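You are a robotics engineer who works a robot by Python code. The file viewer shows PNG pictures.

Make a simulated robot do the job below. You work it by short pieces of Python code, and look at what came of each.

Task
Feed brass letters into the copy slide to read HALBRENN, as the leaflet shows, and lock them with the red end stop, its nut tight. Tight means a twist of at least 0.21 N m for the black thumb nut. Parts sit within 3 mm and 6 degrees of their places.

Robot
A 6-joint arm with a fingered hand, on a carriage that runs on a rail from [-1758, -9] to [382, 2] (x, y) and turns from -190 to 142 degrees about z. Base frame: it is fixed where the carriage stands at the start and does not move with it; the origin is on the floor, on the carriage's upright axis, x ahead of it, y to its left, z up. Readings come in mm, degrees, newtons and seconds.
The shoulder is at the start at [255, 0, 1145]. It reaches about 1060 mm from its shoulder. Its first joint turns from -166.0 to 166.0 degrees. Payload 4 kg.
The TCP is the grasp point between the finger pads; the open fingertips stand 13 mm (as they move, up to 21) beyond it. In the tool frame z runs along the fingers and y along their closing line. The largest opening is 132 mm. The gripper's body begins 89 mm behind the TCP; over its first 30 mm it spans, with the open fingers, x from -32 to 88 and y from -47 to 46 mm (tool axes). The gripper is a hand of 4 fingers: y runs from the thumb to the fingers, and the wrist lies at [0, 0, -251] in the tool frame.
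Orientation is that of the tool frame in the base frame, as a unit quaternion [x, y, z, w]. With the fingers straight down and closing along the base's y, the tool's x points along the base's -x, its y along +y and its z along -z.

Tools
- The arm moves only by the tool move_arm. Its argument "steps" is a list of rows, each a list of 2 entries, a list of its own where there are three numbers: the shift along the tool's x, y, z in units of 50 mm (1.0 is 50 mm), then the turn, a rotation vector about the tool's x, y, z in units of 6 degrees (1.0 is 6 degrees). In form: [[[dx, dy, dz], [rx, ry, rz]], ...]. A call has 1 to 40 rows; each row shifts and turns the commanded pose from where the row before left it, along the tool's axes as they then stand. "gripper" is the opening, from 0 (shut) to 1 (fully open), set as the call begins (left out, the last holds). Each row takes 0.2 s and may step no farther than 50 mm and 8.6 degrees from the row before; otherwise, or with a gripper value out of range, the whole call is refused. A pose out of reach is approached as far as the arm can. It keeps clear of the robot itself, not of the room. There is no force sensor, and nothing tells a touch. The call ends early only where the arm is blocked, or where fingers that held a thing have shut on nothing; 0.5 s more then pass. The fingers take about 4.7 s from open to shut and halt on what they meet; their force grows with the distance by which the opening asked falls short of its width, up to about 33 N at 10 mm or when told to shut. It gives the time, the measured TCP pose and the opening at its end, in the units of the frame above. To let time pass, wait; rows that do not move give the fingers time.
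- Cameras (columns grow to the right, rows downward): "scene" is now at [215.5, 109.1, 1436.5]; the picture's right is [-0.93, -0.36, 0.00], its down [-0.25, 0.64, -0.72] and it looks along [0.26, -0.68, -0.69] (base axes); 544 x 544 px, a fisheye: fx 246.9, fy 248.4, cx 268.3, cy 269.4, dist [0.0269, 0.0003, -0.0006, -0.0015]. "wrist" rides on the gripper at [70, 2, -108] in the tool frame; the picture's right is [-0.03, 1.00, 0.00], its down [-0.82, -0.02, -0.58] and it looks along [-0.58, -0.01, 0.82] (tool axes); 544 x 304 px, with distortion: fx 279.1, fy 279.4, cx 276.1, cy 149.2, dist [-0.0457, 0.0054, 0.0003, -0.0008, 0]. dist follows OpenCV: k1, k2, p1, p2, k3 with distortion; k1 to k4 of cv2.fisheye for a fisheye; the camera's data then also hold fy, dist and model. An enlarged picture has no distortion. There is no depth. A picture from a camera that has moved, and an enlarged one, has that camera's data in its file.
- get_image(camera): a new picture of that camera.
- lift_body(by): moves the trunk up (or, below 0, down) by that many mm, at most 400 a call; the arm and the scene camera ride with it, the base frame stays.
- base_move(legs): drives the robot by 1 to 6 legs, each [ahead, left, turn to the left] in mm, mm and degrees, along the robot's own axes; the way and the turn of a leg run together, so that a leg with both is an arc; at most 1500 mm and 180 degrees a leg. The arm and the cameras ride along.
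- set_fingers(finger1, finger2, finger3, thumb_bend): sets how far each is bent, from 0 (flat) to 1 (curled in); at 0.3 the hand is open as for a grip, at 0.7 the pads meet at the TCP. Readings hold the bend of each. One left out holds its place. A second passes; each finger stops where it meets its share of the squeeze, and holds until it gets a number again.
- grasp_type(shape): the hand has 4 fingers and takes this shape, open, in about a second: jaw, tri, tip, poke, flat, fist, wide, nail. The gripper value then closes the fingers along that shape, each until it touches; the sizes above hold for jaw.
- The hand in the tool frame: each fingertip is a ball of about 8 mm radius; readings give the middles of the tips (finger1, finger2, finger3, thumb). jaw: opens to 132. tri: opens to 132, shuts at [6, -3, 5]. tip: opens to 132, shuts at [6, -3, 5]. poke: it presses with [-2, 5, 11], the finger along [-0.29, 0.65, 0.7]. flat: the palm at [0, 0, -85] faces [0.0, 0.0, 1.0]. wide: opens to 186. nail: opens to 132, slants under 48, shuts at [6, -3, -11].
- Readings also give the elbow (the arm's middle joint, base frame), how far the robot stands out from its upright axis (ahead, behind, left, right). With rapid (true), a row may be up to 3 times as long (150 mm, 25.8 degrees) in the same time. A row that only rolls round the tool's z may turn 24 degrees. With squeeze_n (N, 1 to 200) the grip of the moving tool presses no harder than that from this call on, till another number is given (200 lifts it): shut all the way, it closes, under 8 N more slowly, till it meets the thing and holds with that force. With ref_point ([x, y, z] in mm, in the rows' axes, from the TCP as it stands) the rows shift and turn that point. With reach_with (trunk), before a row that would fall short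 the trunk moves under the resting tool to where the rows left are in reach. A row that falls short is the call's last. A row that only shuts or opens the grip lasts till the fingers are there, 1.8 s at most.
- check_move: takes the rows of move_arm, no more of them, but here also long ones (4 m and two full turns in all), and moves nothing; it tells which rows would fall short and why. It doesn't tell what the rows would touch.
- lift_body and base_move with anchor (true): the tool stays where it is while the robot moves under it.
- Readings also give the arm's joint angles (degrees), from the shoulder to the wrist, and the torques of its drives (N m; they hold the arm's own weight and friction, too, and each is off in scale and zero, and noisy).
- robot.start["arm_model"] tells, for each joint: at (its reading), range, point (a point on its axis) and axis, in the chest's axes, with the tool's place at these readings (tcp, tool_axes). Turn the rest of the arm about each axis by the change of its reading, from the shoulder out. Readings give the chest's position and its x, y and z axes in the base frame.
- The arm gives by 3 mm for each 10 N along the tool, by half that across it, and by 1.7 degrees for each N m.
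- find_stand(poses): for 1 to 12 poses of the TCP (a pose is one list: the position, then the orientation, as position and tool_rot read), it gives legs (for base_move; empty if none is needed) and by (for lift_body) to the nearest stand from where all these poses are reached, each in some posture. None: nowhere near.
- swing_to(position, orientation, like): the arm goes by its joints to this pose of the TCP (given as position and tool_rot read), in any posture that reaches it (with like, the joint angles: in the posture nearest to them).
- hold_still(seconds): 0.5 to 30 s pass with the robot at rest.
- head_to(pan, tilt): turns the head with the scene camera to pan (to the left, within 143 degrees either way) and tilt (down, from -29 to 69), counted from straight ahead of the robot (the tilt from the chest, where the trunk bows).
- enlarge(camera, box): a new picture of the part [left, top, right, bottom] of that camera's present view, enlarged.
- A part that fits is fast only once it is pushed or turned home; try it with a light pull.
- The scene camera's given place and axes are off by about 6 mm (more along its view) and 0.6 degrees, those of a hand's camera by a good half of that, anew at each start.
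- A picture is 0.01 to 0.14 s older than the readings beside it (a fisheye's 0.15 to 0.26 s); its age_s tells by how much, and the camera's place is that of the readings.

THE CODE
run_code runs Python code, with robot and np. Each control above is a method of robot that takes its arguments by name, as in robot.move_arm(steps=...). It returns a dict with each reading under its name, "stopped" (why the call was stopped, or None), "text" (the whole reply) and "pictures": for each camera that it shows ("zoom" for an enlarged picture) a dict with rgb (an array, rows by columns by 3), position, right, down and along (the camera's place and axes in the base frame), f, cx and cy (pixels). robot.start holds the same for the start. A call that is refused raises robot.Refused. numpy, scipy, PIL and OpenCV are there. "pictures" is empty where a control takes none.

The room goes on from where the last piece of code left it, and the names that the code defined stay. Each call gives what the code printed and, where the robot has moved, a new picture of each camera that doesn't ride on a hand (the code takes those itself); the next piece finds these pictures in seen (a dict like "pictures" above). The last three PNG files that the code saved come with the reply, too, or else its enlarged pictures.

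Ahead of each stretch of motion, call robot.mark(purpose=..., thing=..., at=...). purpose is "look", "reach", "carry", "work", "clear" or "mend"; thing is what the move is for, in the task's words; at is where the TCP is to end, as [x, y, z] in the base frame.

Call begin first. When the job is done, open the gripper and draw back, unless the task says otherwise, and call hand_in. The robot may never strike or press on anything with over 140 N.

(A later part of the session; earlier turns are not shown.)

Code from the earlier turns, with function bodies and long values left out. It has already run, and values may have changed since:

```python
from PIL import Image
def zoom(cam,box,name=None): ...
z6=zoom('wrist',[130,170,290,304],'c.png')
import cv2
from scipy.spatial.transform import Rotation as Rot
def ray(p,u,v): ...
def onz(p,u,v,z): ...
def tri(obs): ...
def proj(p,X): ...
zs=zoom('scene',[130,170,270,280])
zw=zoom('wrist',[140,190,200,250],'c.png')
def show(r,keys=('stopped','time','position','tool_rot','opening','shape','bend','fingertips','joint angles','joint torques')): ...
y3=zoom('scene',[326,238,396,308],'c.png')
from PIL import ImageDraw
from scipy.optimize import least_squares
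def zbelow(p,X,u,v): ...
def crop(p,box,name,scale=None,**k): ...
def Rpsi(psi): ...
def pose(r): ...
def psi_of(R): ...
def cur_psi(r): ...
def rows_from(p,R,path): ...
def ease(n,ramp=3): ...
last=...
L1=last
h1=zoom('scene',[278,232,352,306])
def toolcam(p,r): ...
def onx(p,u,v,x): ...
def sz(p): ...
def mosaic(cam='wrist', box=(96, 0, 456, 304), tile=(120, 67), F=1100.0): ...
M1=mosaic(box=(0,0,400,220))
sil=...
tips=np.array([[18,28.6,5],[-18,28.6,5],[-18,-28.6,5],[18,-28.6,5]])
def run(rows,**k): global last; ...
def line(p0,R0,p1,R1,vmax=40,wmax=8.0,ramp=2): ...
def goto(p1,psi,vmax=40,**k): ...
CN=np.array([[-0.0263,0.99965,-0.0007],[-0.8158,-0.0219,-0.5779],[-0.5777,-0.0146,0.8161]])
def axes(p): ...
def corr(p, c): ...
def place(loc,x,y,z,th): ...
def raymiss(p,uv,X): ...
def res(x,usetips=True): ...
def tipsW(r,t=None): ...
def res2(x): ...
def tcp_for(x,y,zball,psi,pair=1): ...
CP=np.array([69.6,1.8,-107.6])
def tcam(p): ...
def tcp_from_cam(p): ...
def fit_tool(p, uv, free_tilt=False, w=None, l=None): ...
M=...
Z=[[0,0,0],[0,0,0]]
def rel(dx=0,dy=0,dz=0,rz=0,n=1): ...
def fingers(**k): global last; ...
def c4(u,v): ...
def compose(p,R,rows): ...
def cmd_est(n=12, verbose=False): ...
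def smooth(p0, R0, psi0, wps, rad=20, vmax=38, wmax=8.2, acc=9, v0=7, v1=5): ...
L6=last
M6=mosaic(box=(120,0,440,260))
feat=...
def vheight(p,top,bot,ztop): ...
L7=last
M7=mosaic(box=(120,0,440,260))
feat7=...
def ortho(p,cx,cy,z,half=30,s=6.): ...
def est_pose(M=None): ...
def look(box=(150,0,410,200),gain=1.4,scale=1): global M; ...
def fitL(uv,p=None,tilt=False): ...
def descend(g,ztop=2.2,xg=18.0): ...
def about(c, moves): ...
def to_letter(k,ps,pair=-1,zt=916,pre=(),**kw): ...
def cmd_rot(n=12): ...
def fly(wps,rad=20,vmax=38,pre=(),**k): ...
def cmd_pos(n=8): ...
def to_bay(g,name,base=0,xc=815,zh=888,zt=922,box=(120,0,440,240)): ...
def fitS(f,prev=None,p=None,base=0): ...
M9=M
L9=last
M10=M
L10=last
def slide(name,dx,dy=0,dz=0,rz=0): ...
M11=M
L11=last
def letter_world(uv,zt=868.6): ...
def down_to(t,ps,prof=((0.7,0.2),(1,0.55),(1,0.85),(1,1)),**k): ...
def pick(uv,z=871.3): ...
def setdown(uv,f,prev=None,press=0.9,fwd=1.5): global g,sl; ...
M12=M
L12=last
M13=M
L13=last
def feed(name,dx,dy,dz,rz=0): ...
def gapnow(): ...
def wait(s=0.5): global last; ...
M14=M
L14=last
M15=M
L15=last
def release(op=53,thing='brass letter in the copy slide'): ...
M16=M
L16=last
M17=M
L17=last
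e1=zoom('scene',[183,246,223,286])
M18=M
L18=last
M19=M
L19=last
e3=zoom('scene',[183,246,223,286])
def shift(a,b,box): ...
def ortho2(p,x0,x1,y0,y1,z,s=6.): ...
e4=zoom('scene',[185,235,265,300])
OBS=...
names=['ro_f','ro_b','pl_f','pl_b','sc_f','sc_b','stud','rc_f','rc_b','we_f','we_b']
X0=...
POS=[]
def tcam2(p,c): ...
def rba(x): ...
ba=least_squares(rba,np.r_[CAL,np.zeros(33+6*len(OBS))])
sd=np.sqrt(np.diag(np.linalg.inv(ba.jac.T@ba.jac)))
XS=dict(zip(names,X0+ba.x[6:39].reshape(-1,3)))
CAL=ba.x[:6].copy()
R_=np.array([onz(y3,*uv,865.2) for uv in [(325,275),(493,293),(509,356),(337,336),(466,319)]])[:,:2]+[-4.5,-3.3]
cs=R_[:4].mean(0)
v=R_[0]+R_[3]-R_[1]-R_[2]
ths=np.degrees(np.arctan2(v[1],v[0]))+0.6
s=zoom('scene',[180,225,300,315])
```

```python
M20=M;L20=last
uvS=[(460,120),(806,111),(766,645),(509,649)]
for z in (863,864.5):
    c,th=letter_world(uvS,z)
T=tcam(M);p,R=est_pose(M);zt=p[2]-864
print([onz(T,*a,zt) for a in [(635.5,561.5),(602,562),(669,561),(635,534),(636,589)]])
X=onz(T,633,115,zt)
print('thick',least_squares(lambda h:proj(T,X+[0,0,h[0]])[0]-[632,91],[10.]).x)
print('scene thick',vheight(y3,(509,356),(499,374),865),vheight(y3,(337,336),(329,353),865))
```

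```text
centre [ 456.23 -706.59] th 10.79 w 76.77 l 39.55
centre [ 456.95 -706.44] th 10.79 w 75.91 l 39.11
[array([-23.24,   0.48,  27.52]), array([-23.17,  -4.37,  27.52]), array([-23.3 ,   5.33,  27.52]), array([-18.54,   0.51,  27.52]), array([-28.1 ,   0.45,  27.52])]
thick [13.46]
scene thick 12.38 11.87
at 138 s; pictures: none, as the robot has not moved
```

```python
down_to([456.7,-706.3,866.0],10.8)
look(box=(120,0,440,240))
e=pose(last)[1].inv().apply(np.array([456.7,-706.5,866.0])-est_pose(M)[0]);print('err',e)
if abs(e[1])<2 and abs(e[2])<1.2:
    run([Z],gripper=28/132,squeeze_n=20)
    look(box=(120,0,440,240))
```

```text
delta [ -0.85  -2.05 -24.09]
t 139.6 stop None pos [456.6, -706.0, 866.6] psi 10.91 tilt [0.11 0.01] open 55.8
  tips [[17.0, 36.5, 6.3], [-17.5, 36.2, 5.1], [-17.6, -35.8, 5.8], [18.6, -35.5, 5.4]] tq [0.61, -23.89, 0.41, -5.43, 0.14, -0.14, -0.08] j [46.0, 41.4, 0.0, 112.0, 0.3, 26.7, -17.6]
cam tcp [ 458.09 -706.27  865.88]
err [-0.7   0.24  0.24]
t 140.7 stop None pos [456.6, -705.7, 866.1] psi 10.91 tilt [0.11 0.01] open 35.4
  tips [[17.8, 25.0, 4.9], [-17.5, 24.3, 5.0], [-17.9, -23.8, 5.4], [17.3, -24.2, 4.9]] tq [-0.7, -24.93, 0.51, -6.37, 0.21, -0.1, -0.1] j [46.0, 41.4, 0.0, 112.0, 0.3, 26.6, -17.6]
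cam tcp [ 457.99 -705.94  865.39]
at 141 s; pictures: scene, a.png
```

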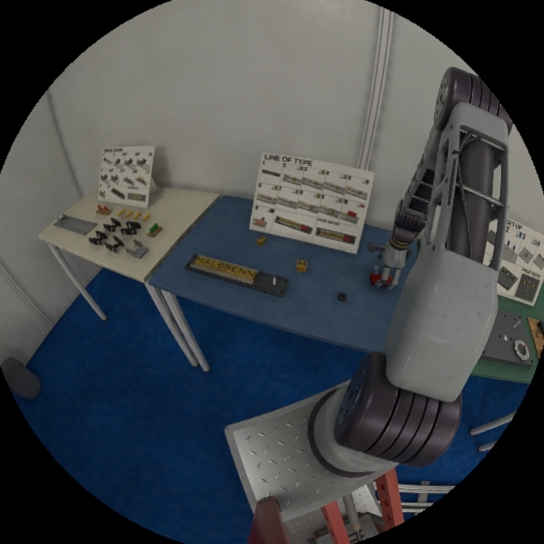

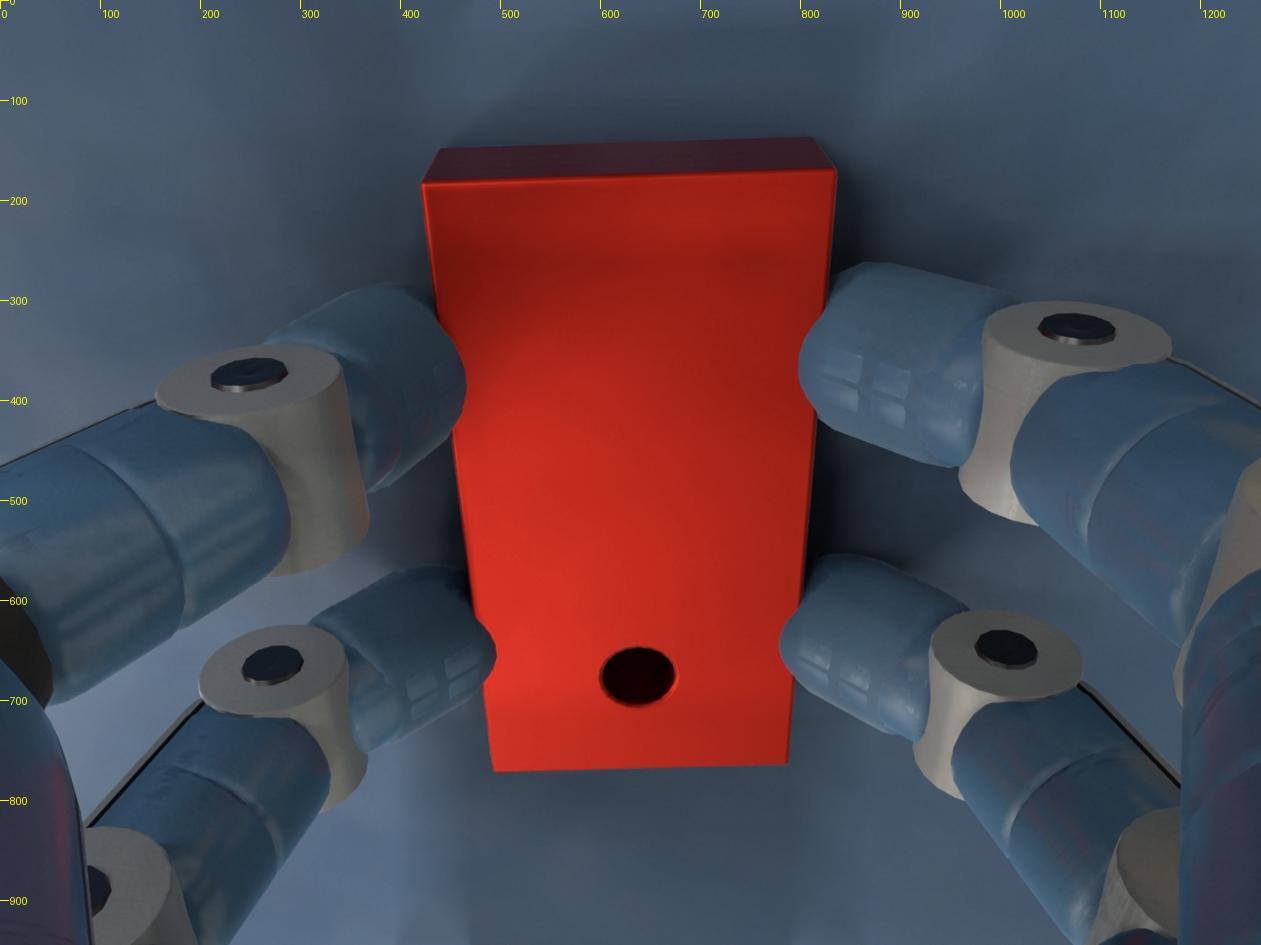

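```python
SL_,SW_,HX=76.2,39.3,-23.1
def fitStop(uv,hole,p=None):
    T=tcam(p or M);a,b=SL_/2,SW_/2;loc=np.array([(a,-b,0),(a,b,0),(-a,b,0),(-a,-b,0),(HX,0,0)])
    f_=lambda x:Rot.from_rotvec(np.radians([x[4],x[5],x[3]]))
    g=least_squares(lambda x:np.r_[raymiss(T,np.array(list(uv)+[hole],float),f_(x).apply(loc)+x[:3]),x[4:6]*0.05],[0,0,2,0,0,0])
    hb=f_(g.x).apply([HX,0,12.5])+g.x[:3]
    print('stop x,y,z,yaw,rx,ry',g.x,'rms',round(float(np.std(g.fun)),3),'hole bottom',hb);return g.x,hb
gs,hb=fitStop([(421,183),(838,168),(787,763),(494,772)],(639,676.5))
ST=XS['stud'].copy()
ps=0.15+gs[3]; t=ST-Rpsi(ps).apply(hb)+[-0.3,0,3.0]; print(t,ps)
robot.mark(purpose='carry',thing='red end stop',at=[float(t[0]),float(t[1]),877.5])
fly([(None,None,917,None),(t[0],t[1],917,ps),(t[0],t[1],t[2],ps)],rad=[24,8])
look(box=(120,0,440,240))
s1=zoom('scene',[254,258,294,298]); crop(s1,sz(s1),'b.png',scale=1.8,gain=1.9)
```

```text
stop x,y,z,yaw,rx,ry [-0.82  0.59  1.94  0.24  0.96 -0.53] rms 0.122 hole bottom [-24.03   0.28  14.22]
[ 815.39 -570.18  905.27] 0.3917307115409179
rows 16 goal [ 815.4 -570.2  905.3    0.4]
t 144.4 stop None pos [814.4, -569.2, 904.6] psi 0.34 tilt [0.11 0.23] open 35.4
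  tips [[17.8, 25.0, 4.9], [-17.5, 24.3, 5.0], [-17.9, -23.8, 5.4], [17.3, -24.2, 4.9]] tq [0.25, -23.07, 0.36, -5.32, 0.24, -0.11, -0.08] j [0.9, 34.4, 0.0, 118.3, 0.5, 27.3, 37.8]
cam tcp [ 814.79 -570.08  903.58]
at 144 s; pictures: scene, a.png, b.png
```

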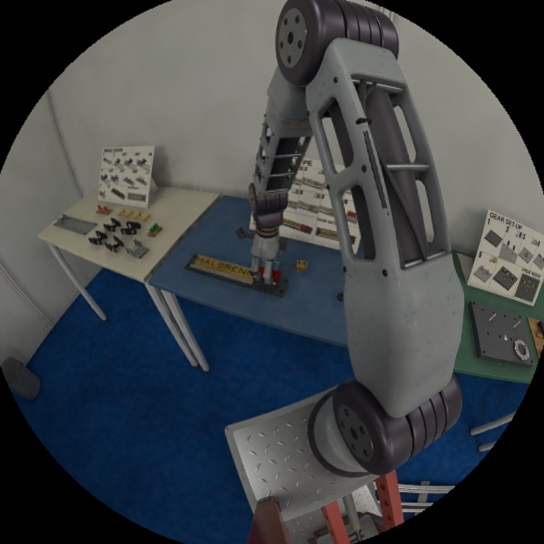

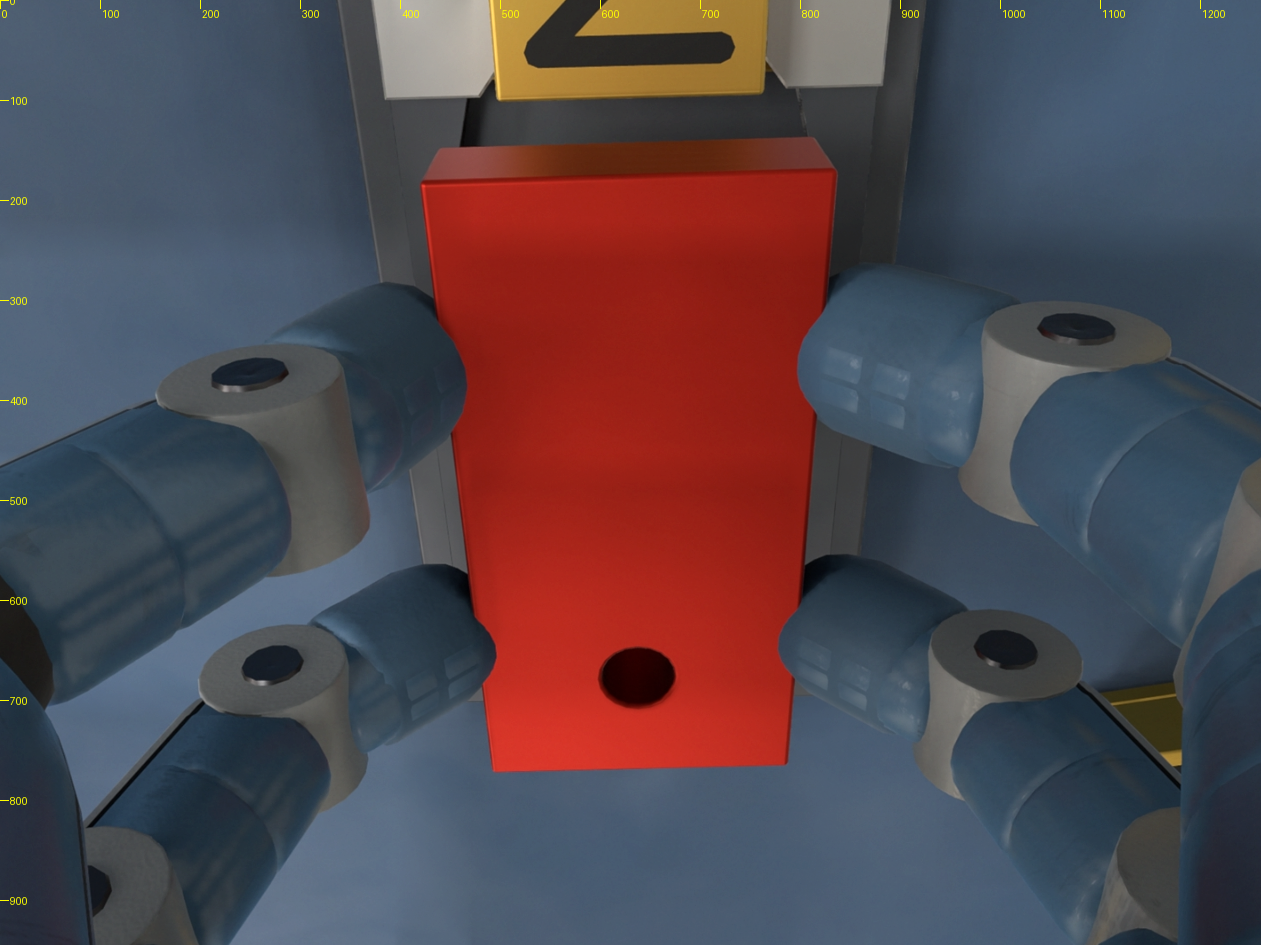

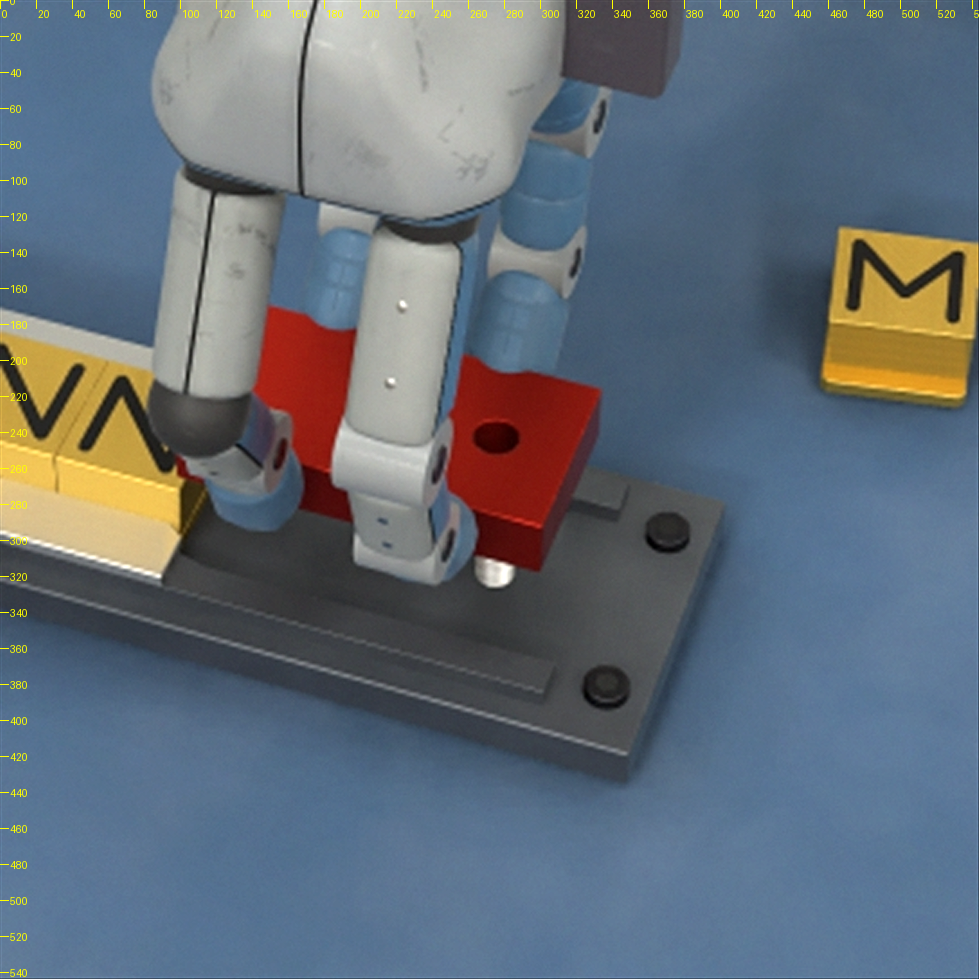

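```python
def locate(f,edges=(),p=None,r=None):
    # tool pose in the slide's frame from picture features; edges: (u,v,side) on the plate's long top edges
    Mx=p or M; p0,R0=est_pose(Mx); T=tcam(Mx)
    def r_(v):
        R=Rot.from_rotvec(np.radians(v[3:]))*R0;q=p0+v[:3];out=[]
        if f: out+=list((proj(T,R.inv().apply(np.array([XS[k] for k in f])-q))-np.array(list(f.values()))).ravel())
        for u,vv,side in edges:
            o,d=ray(T,u,vv);o=q+R.apply(o);d=R.apply(d);X=o+d*(860-o[2])/d[2]
            out.append((X[1]-(XS['pl_'+side][1]+(X[0]-752.5)*0.003))/0.25)
        return np.r_[out,v/[.7,.7,.7,.1,.1,.12]]
    g=least_squares(r_,np.zeros(6));print('locate',g.x,'res',np.round(g.fun[:-6],1))
    return p0+g.x[:3],Rot.from_rotvec(np.radians(g.x[3:]))*R0
gs,hb=fitStop([(421,183),(838,168),(787,763),(494,772)],(637.5,677.5))
q,Q=locate({'ro_f':(385,100),'ro_b':(884,86)},[(343,5,'f'),(379,270,'f'),(422,555,'f'),(925,5,'b'),(901,255,'b'),(862,550,'b')])
print('tcp',q,psi_of(Q),'hole bottom',q+Q.apply(hb),'stud',ST,'stud in tool',Q.inv().apply(ST-q),'cmd',cmd_pos())
T=tcam(M);print('N face',[q+Q.apply(onz(T,*a,q[2]-875.7)) for a in [(498,101),(764,93)]])
Rs=Rot.from_rotvec(np.radians(gs[[4,5,3]]))
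print('front bottom',[q+Q.apply(Rs.apply([SL_/2,s*SW_/2,12.5])+gs[:3]) for s in(-1,1)])
ht=q+Q.apply(Rs.apply([HX,0,0])+gs[:3])
print('scene check: hole',proj(s1,ht)*1.8,'obs (495,437); screws',proj(s1,[XS['sc_f'],XS['sc_b']])*1.8,'obs (606,683),(668,528); corner',proj(s1,q+Q.apply(Rs.apply([-SL_/2,-SW_/2,0])+gs[:3]))*1.8,'obs (543,526)')
```

```text
stop x,y,z,yaw,rx,ry [-0.81  0.55  1.87  0.27  0.95 -0.51] rms 0.105 hole bottom [-24.02   0.24  14.16]
locate [ 0.78  0.46 -0.62  0.03 -0.02  0.  ] res [ 1.1 -0.1  0.4 -0.2 -2.1 -0.   0.3  0.8 -2.2 -0.1]
tcp [ 815.37 -569.18  903.47] 0.366411879372388 hole bottom [ 791.39 -569.52  889.25] stud [ 791.66 -570.63  888.05] stud in tool [-23.75   1.35  15.36] cmd [ 815.   -569.57  905.05]
N face [array([ 854.65, -555.11,  875.84]), array([ 854.75, -585.03,  875.73])]
front bottom [array([ 852.56, -549.76,  889.24]), array([ 852.62, -589.05,  888.45])]
scene check: hole [[496.63 444.27]] obs (495,437); screws [[604.88 684.07]
 [666.79 530.12]] obs (606,683),(668,528); corner [[538.35 531.68]] obs (543,526)
at 144 s; pictures: scene
```

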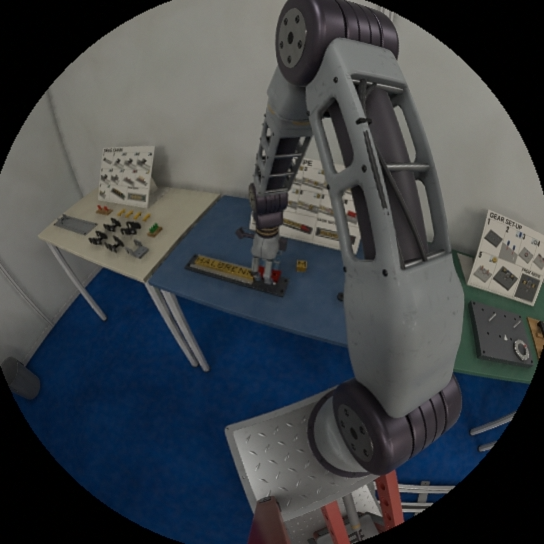

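```python
run(rel(0.1,1.0,0)+rel(0,0,1.5)+rel(0,0,2.5)+rel(0,0,2.5))
look(box=(120,0,440,240)); print(cmd_pos())
```

```text
t 145.5 stop None pos [815.8, -570.3, 898.5] psi 0.34 tilt [0.23 0.23] open 35.4
  tips [[17.8, 25.0, 4.9], [-17.5, 24.3, 5.0], [-17.9, -23.8, 5.4], [17.3, -24.2, 4.9]] tq [-0.31, -23.04, 0.29, -5.79, 0.15, -0.06, 0.03] j [0.9, 35.1, 0.0, 118.3, 0.5, 26.6, 37.8]
cam tcp [ 814.13 -568.49  897.75]
[ 815.12 -570.57  898.55]
at 145 s; pictures: scene, a.png
```

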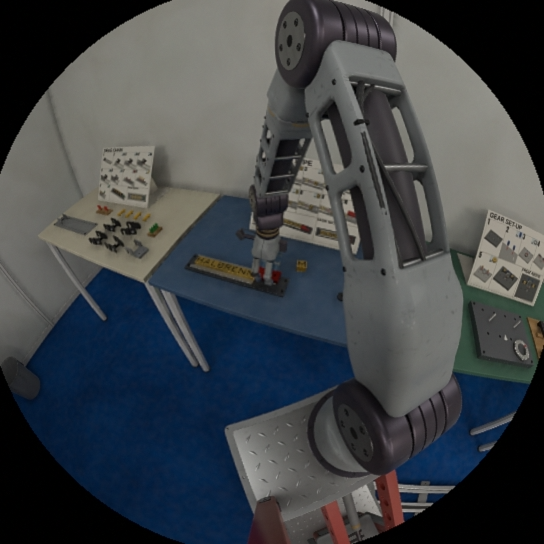

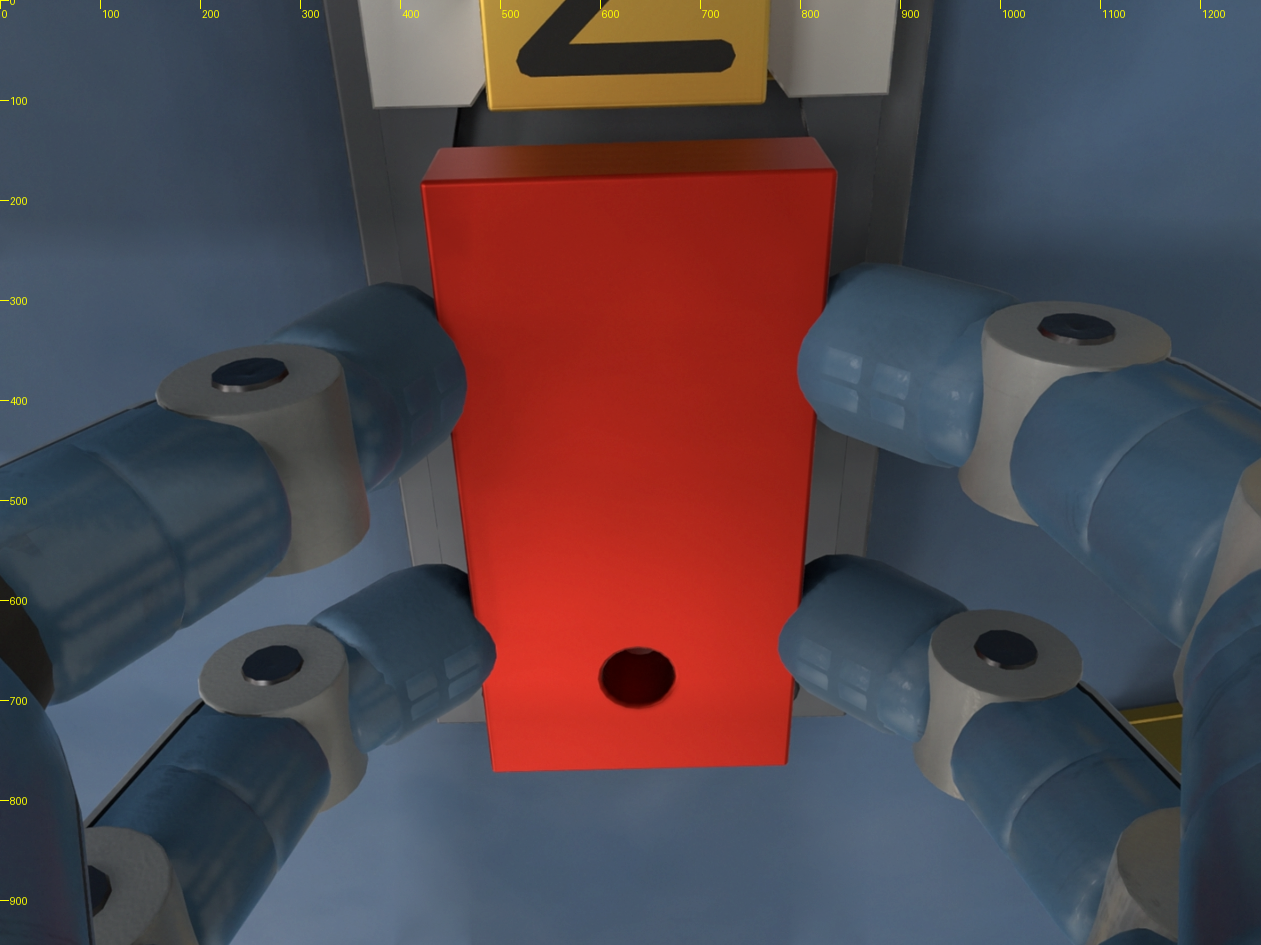

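```python
q,Q=locate({'ro_f':(373,108),'ro_b':(889,95),'pl_f':(439,723),'pl_b':(845,715)})
print('stud in tool',Q.inv().apply(ST-q),'front bottom',[q+Q.apply(Rs.apply([SL_/2,s*SW_/2,12.5])+gs[:3]) for s in(-1,1)])
run(rel(0,0.4,3)+rel(0,0,5)+rel(0,0,5)+rel(0,0,4)+rel(0,0,2.7)+rel(0,0,1.3))
look(box=(120,0,440,240)); print(cmd_pos())
s1=zoom('scene',[254,258,294,298]); crop(s1,sz(s1),'b.png',scale=1.8,gain=1.9)
```

```text
locate [ 0.31 -0.35  0.16 -0.02  0.03 -0.02] res [ 0.8  0.6 -0.4 -0.6 -1.5 -0.5  1.2  0.5]
stud in tool [-23.66   0.76  10.14] front bottom [array([ 852.48, -550.31,  884.14]), array([ 852.56, -589.6 ,  883.33])]
t 147.0 stop None pos [814.9, -571.3, 878.4] psi 0.34 tilt [0.11 0.23] open 35.7
  tips [[17.8, 25.0, 4.9], [-17.5, 24.3, 5.0], [-18.4, -24.7, 5.1], [17.3, -24.2, 4.9]] tq [-0.05, -22.94, 0.27, -5.21, 0.02, -0.33, 0.05] j [0.9, 37.6, 0.0, 118.2, 0.5, 24.3, 37.8]
cam tcp [ 814.83 -570.21  878.26]
[ 815.25 -570.98  877.48]
at 147 s; pictures: scene, a.png, b.png
```

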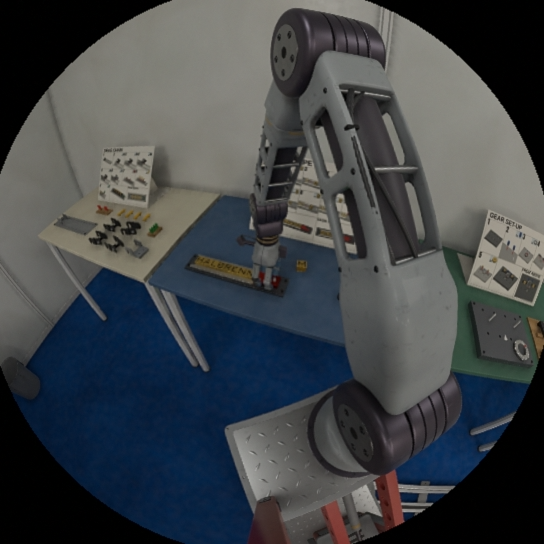

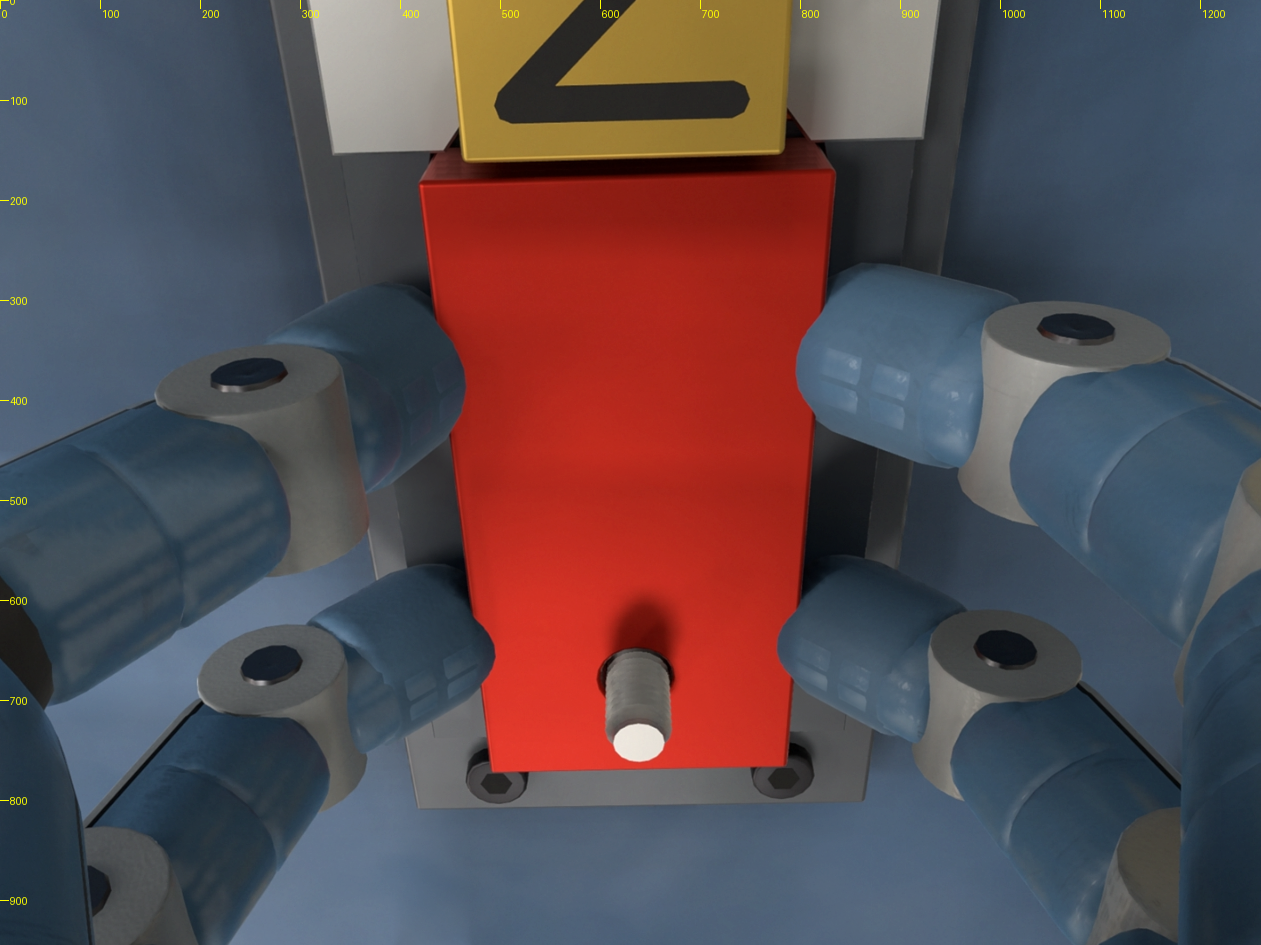

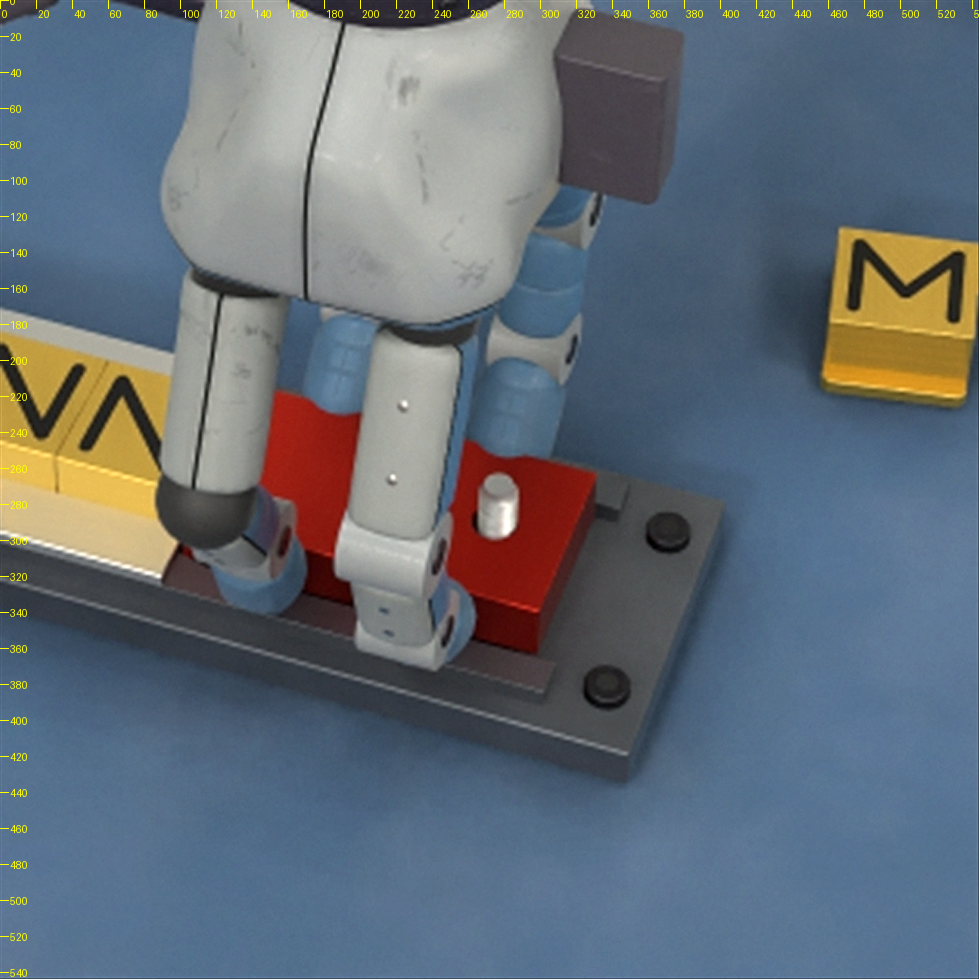

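```python
run(rel(0,0,1.2))
robot.mark(purpose='clear',thing='red end stop',at=[815,-571,877])
run([Z],gripper=48/132)
look(box=(120,0,440,240))
s2=zoom('scene',[254,258,294,298]); crop(s2,sz(s2),'b.png',scale=1.8,gain=1.9)
n1=zoom('scene',[326,282,358,314]); crop(n1,sz(n1),'c.png',scale=1.5,gain=2.4)
```

```text
t 147.4 stop None pos [814.9, -571.5, 878.2] psi 0.34 tilt [0.11 0.11] open 35.7
  tips [[17.8, 25.0, 4.9], [-17.5, 24.3, 5.0], [-18.4, -24.7, 5.1], [17.4, -25.0, 4.7]] tq [0.98, -20.11, 0.07, -5.53, -0.06, -0.63, -0.05] j [0.9, 37.6, 0.0, 118.1, 0.4, 24.3, 37.9]
t 148.9 stop None pos [815.3, -572.3, 878.3] psi 0.46 tilt [0.11 0.23] open 49.1
  tips [[17.3, 33.7, 5.9], [-17.8, 33.9, 6.0], [-17.6, -30.6, 3.3], [17.5, -33.6, 5.4]] tq [-0.56, -19.68, -0.01, -4.34, 0.45, 0.13, -0.04] j [1.0, 37.8, 0.0, 117.8, 0.5, 24.6, 37.6]
cam tcp [ 816.22 -570.65  876.87]
at 149 s; pictures: scene, a.png, b.png, c.png
```

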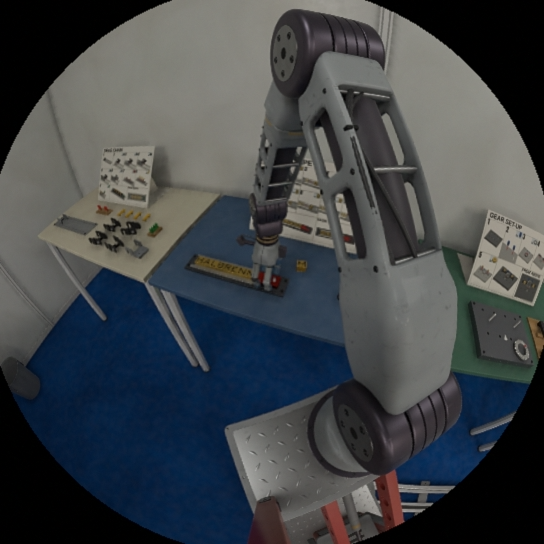

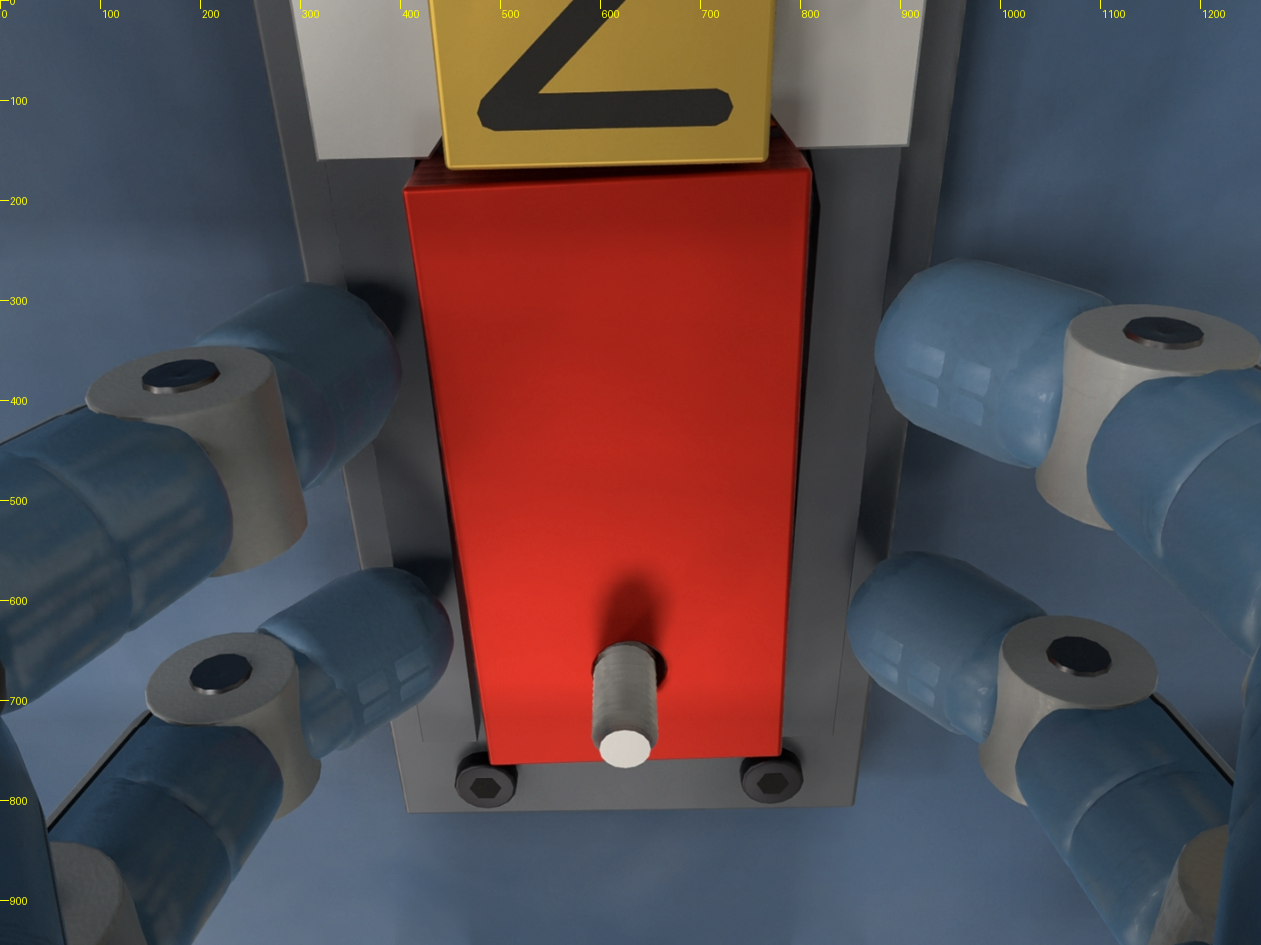

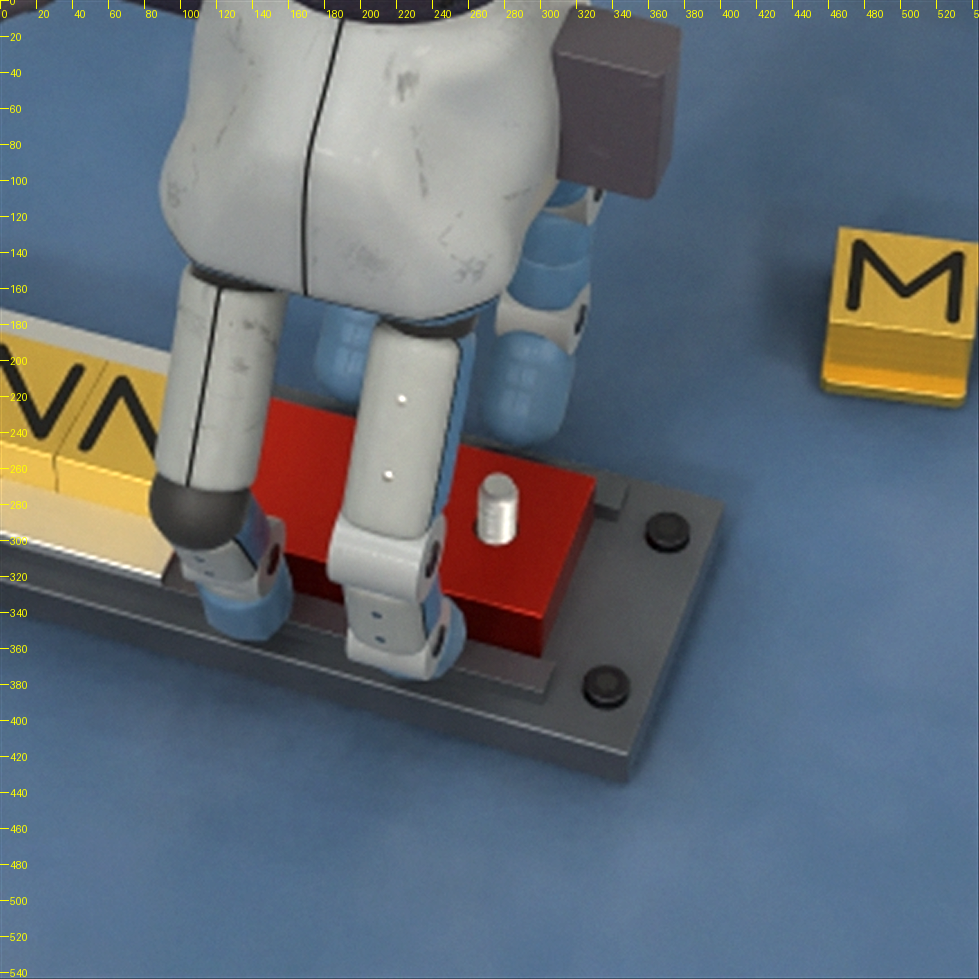

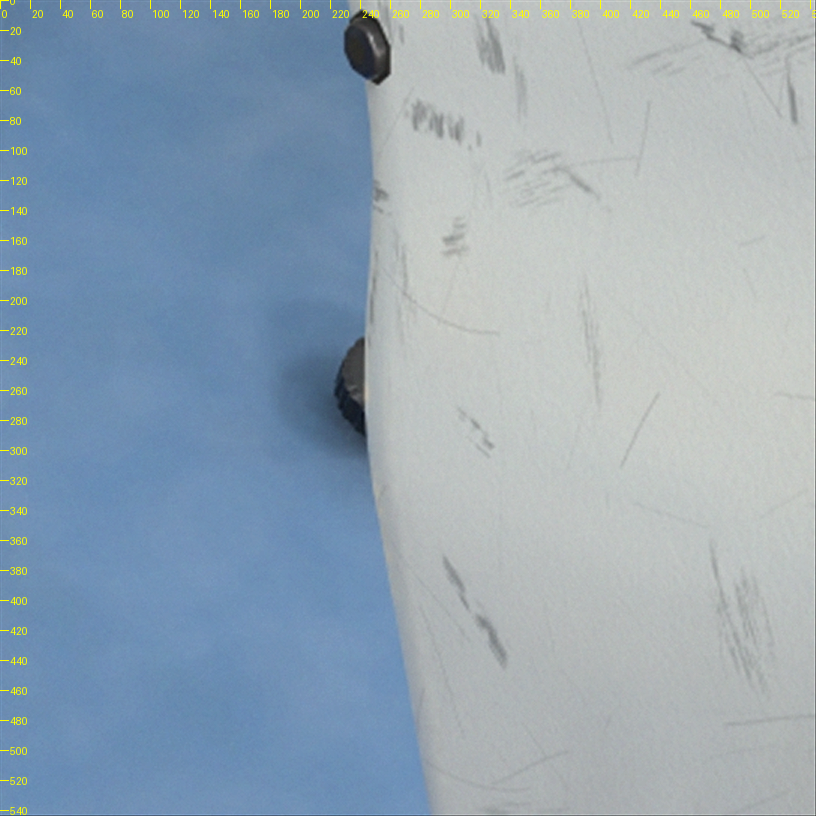

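```python
M21=M;L21=last
gs,hb=fitStop([(404,189),(812,166),(780,755),(490,765)],(629,669))
q,Q=locate({'ro_f':(317,161),'ro_b':(908,146),'pl_f':(408,813),'pl_b':(854,805),'sc_f':(485,788),'sc_b':(772,783),'stud':(625,749)})
Rs=Rot.from_rotvec(np.radians(gs[[4,5,3]]))
print(np.array([q+Q.apply(Rs.apply([a*SL_/2,b*SW_/2,0])+gs[:3]) for a,b in((1,-1),(1,1),(-1,1),(-1,-1))]))
W=dict(tcam(M));W['position']=q+Q.apply(W['position'])
for k in('right','down','along'):W[k]=Q.apply(W[k])
for a,b in [((780,755),(595,479)),((490,765),(542,613)),((625,749),(498,486)),((485,788),(606,683))]:
    print(tri([(W,*a),(s2,b[0]/1.8,b[1]/1.8)]))
print('N top',[np.linalg.norm(onz(W,446,170,z)-onz(W,768,162,z)) for z in (875,876)])
```

```text
stop x,y,z,yaw,rx,ry [-1.46 -0.91  4.1  -0.79  0.29 -0.54] rms 0.171 hole bottom [-24.68  -0.65  16.38]
locate [ 0.42 -0.34  0.2  -0.03  0.01 -0.05] res [ 0.2  0.3  0.2 -0.3 -0.6 -0.4  0.1  0.5  0.1 -0.2  0.2  0.1 -0.3 -0.1]
[[ 852.4  -550.46  873.58]
 [ 853.23 -589.75  873.23]
 [ 777.04 -591.35  873.8 ]
 [ 776.22 -552.06  874.15]]
(array([ 776.8 , -591.53,  874.  ]), [0.2, 0.2])
(array([ 776.06, -552.52,  874.73]), [0.6, 0.6])
(array([ 791.37, -570.84,  888.  ]), [0.3, 0.3])
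(array([ 760.82, -549.01,  863.4 ]), [0.2, 0.2])
N top [np.float64(30.47279307776936), np.float64(30.191225335461226)]
at 149 s; pictures: none, as the robot has not moved
```

```python
T=tcam(M21)
X=onz(T,630,175.5,2.2); print('front face',least_squares(lambda h:proj(T,X+[0,0,h[0]])[0]-[627,143.5],[10.]).x)
print('scene, hover',vheight(s2,(543/1.8,526/1.8),(541/1.8,572/1.8),902.5))
print('zw',vheight(corr(zw,CAL),(202,93),(210,71),864),vheight(corr(zw,CAL),(286,79),(294,58),864))
crop(y3,[300,255,530,390],'a.png',scale=4.5,gain=2.0)
s3=zoom('scene',[266,272,290,296]); crop(s3,sz(s3),'b.png',scale=1.8,gain=2.0)
```

```text
front face [12.58]
scene, hover 13.58
zw 12.38 12.24
at 149 s; pictures: a.png, b.png
```

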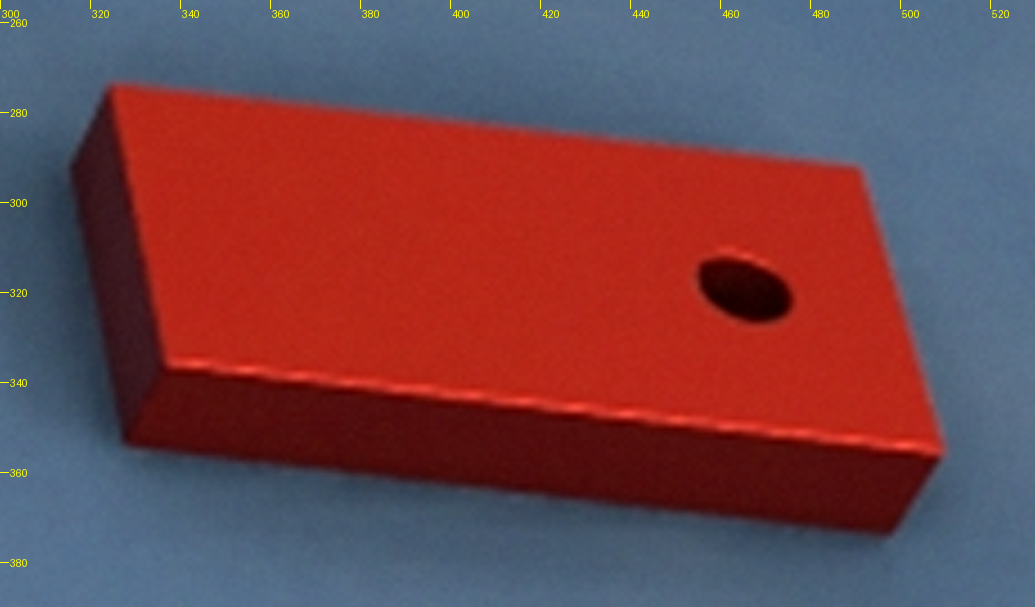

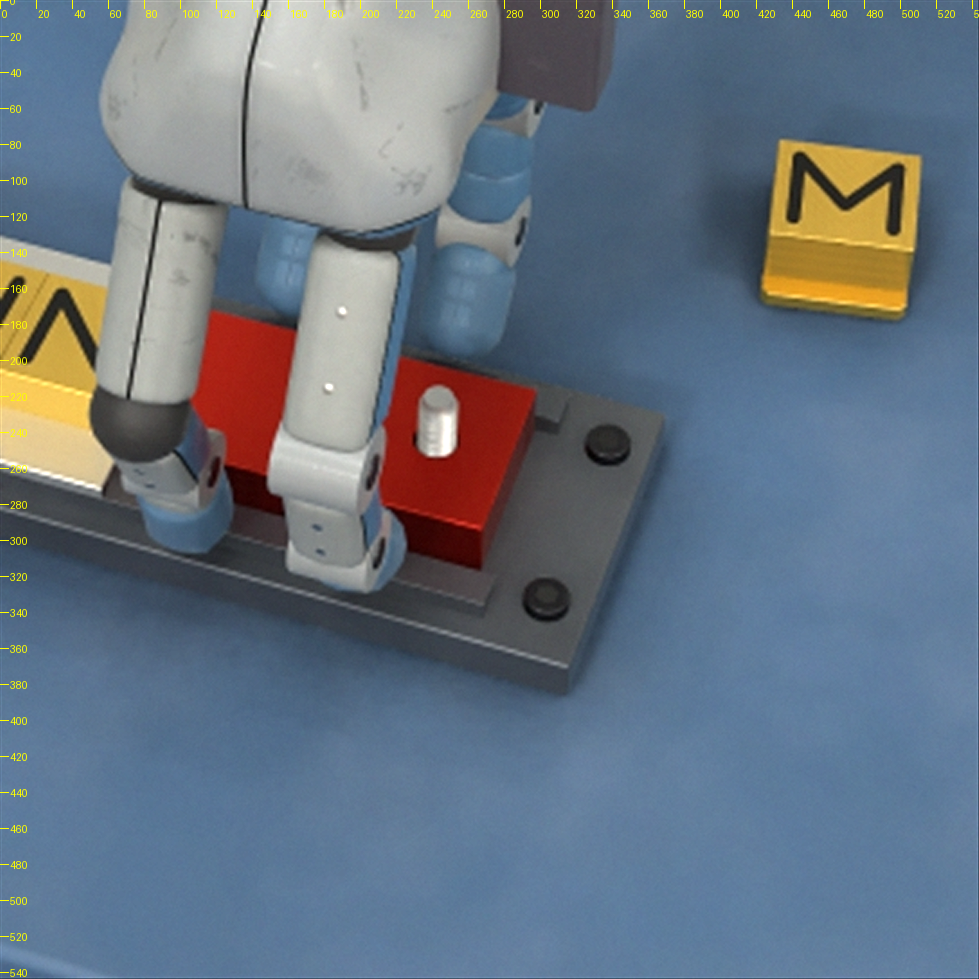

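```python
crop(h1,[415,425,515,520],'a.png',scale=8,gain=2.4,grid=10)
crop(z6,[295,158,345,202],'b.png',scale=14,gain=2.4,grid=10)
crop(zs,[435,318,485,362],'c.png',scale=14,gain=2.4,grid=10)
for z in(863,865,867): print(onz(h1,467.5,465,z),np.linalg.norm(onz(h1,427.5,466,z)-onz(h1,502.5,474,z)))
```

```text
[ 582.76 -591.02  863.  ] 30.41446796178291
[ 582.98 -589.29  865.  ] 30.30776924941043
[ 583.2  -587.57  867.  ] 30.201070537037882
at 149 s; pictures: a.png, b.png, c.png
```

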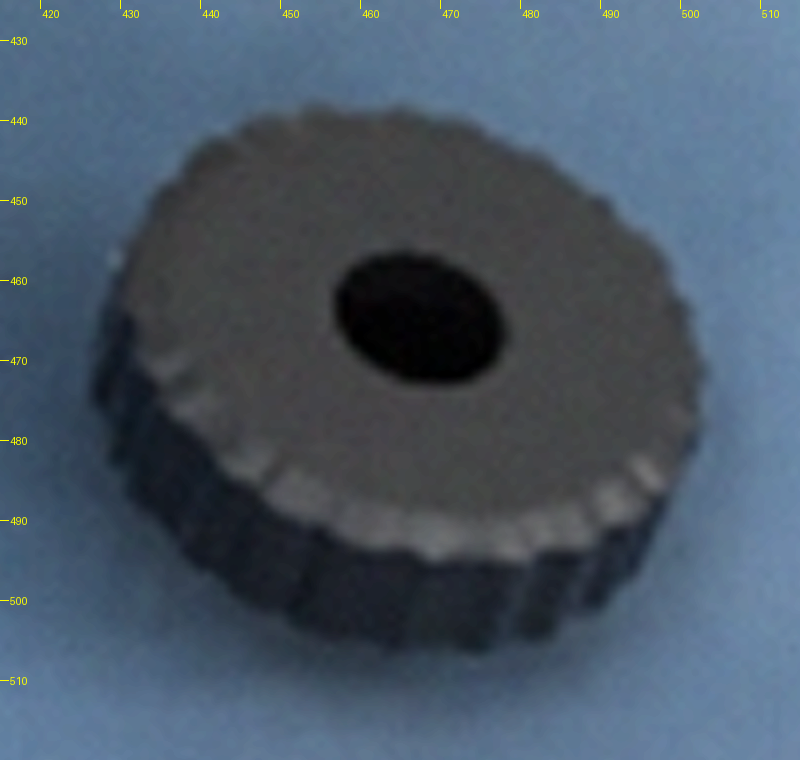

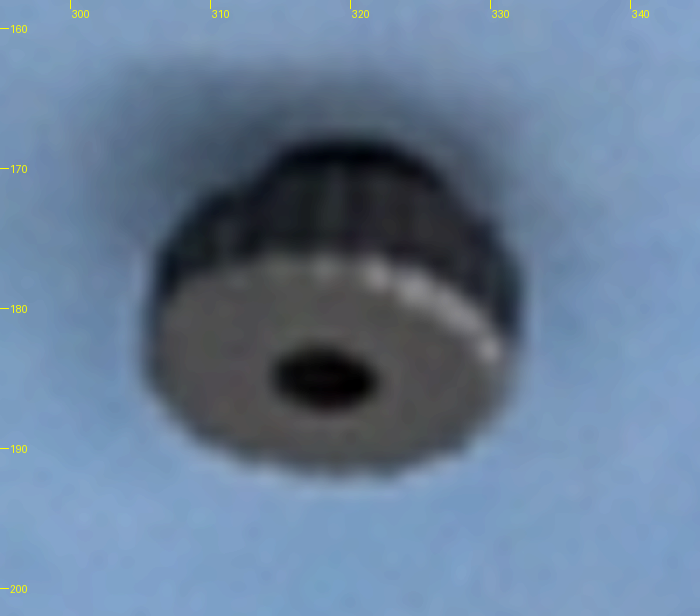

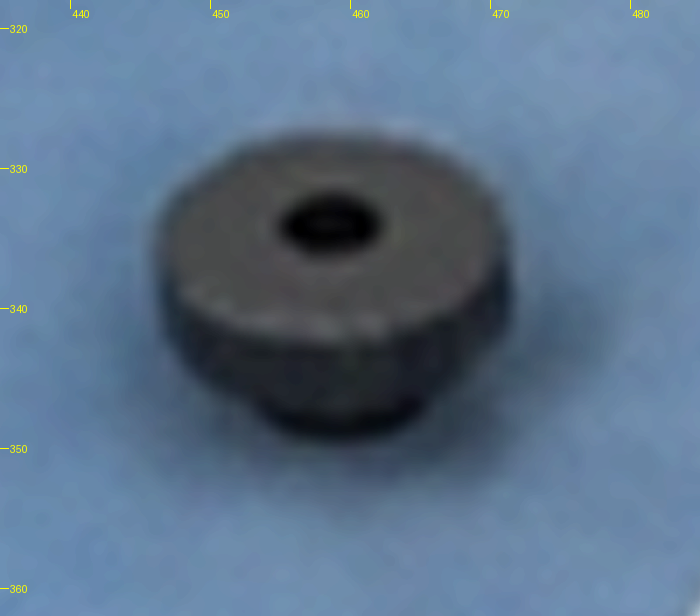

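```python
t=tcp_for(581.5,-588.5,864,90,-1)
robot.mark(purpose='reach',thing='black thumb nut',at=[float(x) for x in t])
fly([(None,None,917,None),(t[0],t[1],917,90),(t[0],t[1],893,90)],rad=[18,12])
look(box=(150,40,410,240),gain=2.0)
s4=zoom('scene',[248,260,292,304]); crop(s4,sz(s4),'b.png',scale=1.8,gain=2.0)
```

```text
rows 17 goal [ 581.5 -570.5  893.    90. ]
t 152.7 stop None pos [580.1, -572.8, 893.0] psi 90.16 tilt [-0.4  -0.24] open 48.5
  tips [[18.0, 32.1, 4.9], [-18.3, 32.4, 4.6], [-17.7, -32.2, 4.8], [17.4, -32.7, 6.4]] tq [-0.71, -19.09, 0.03, -4.02, 0.04, -0.17, -0.05] j [29.3, 29.1, 0.0, 135.1, -1.1, 15.7, -79.0]
cam tcp [ 581.08 -571.54  894.15]
at 153 s; pictures: scene, a.png, b.png
```

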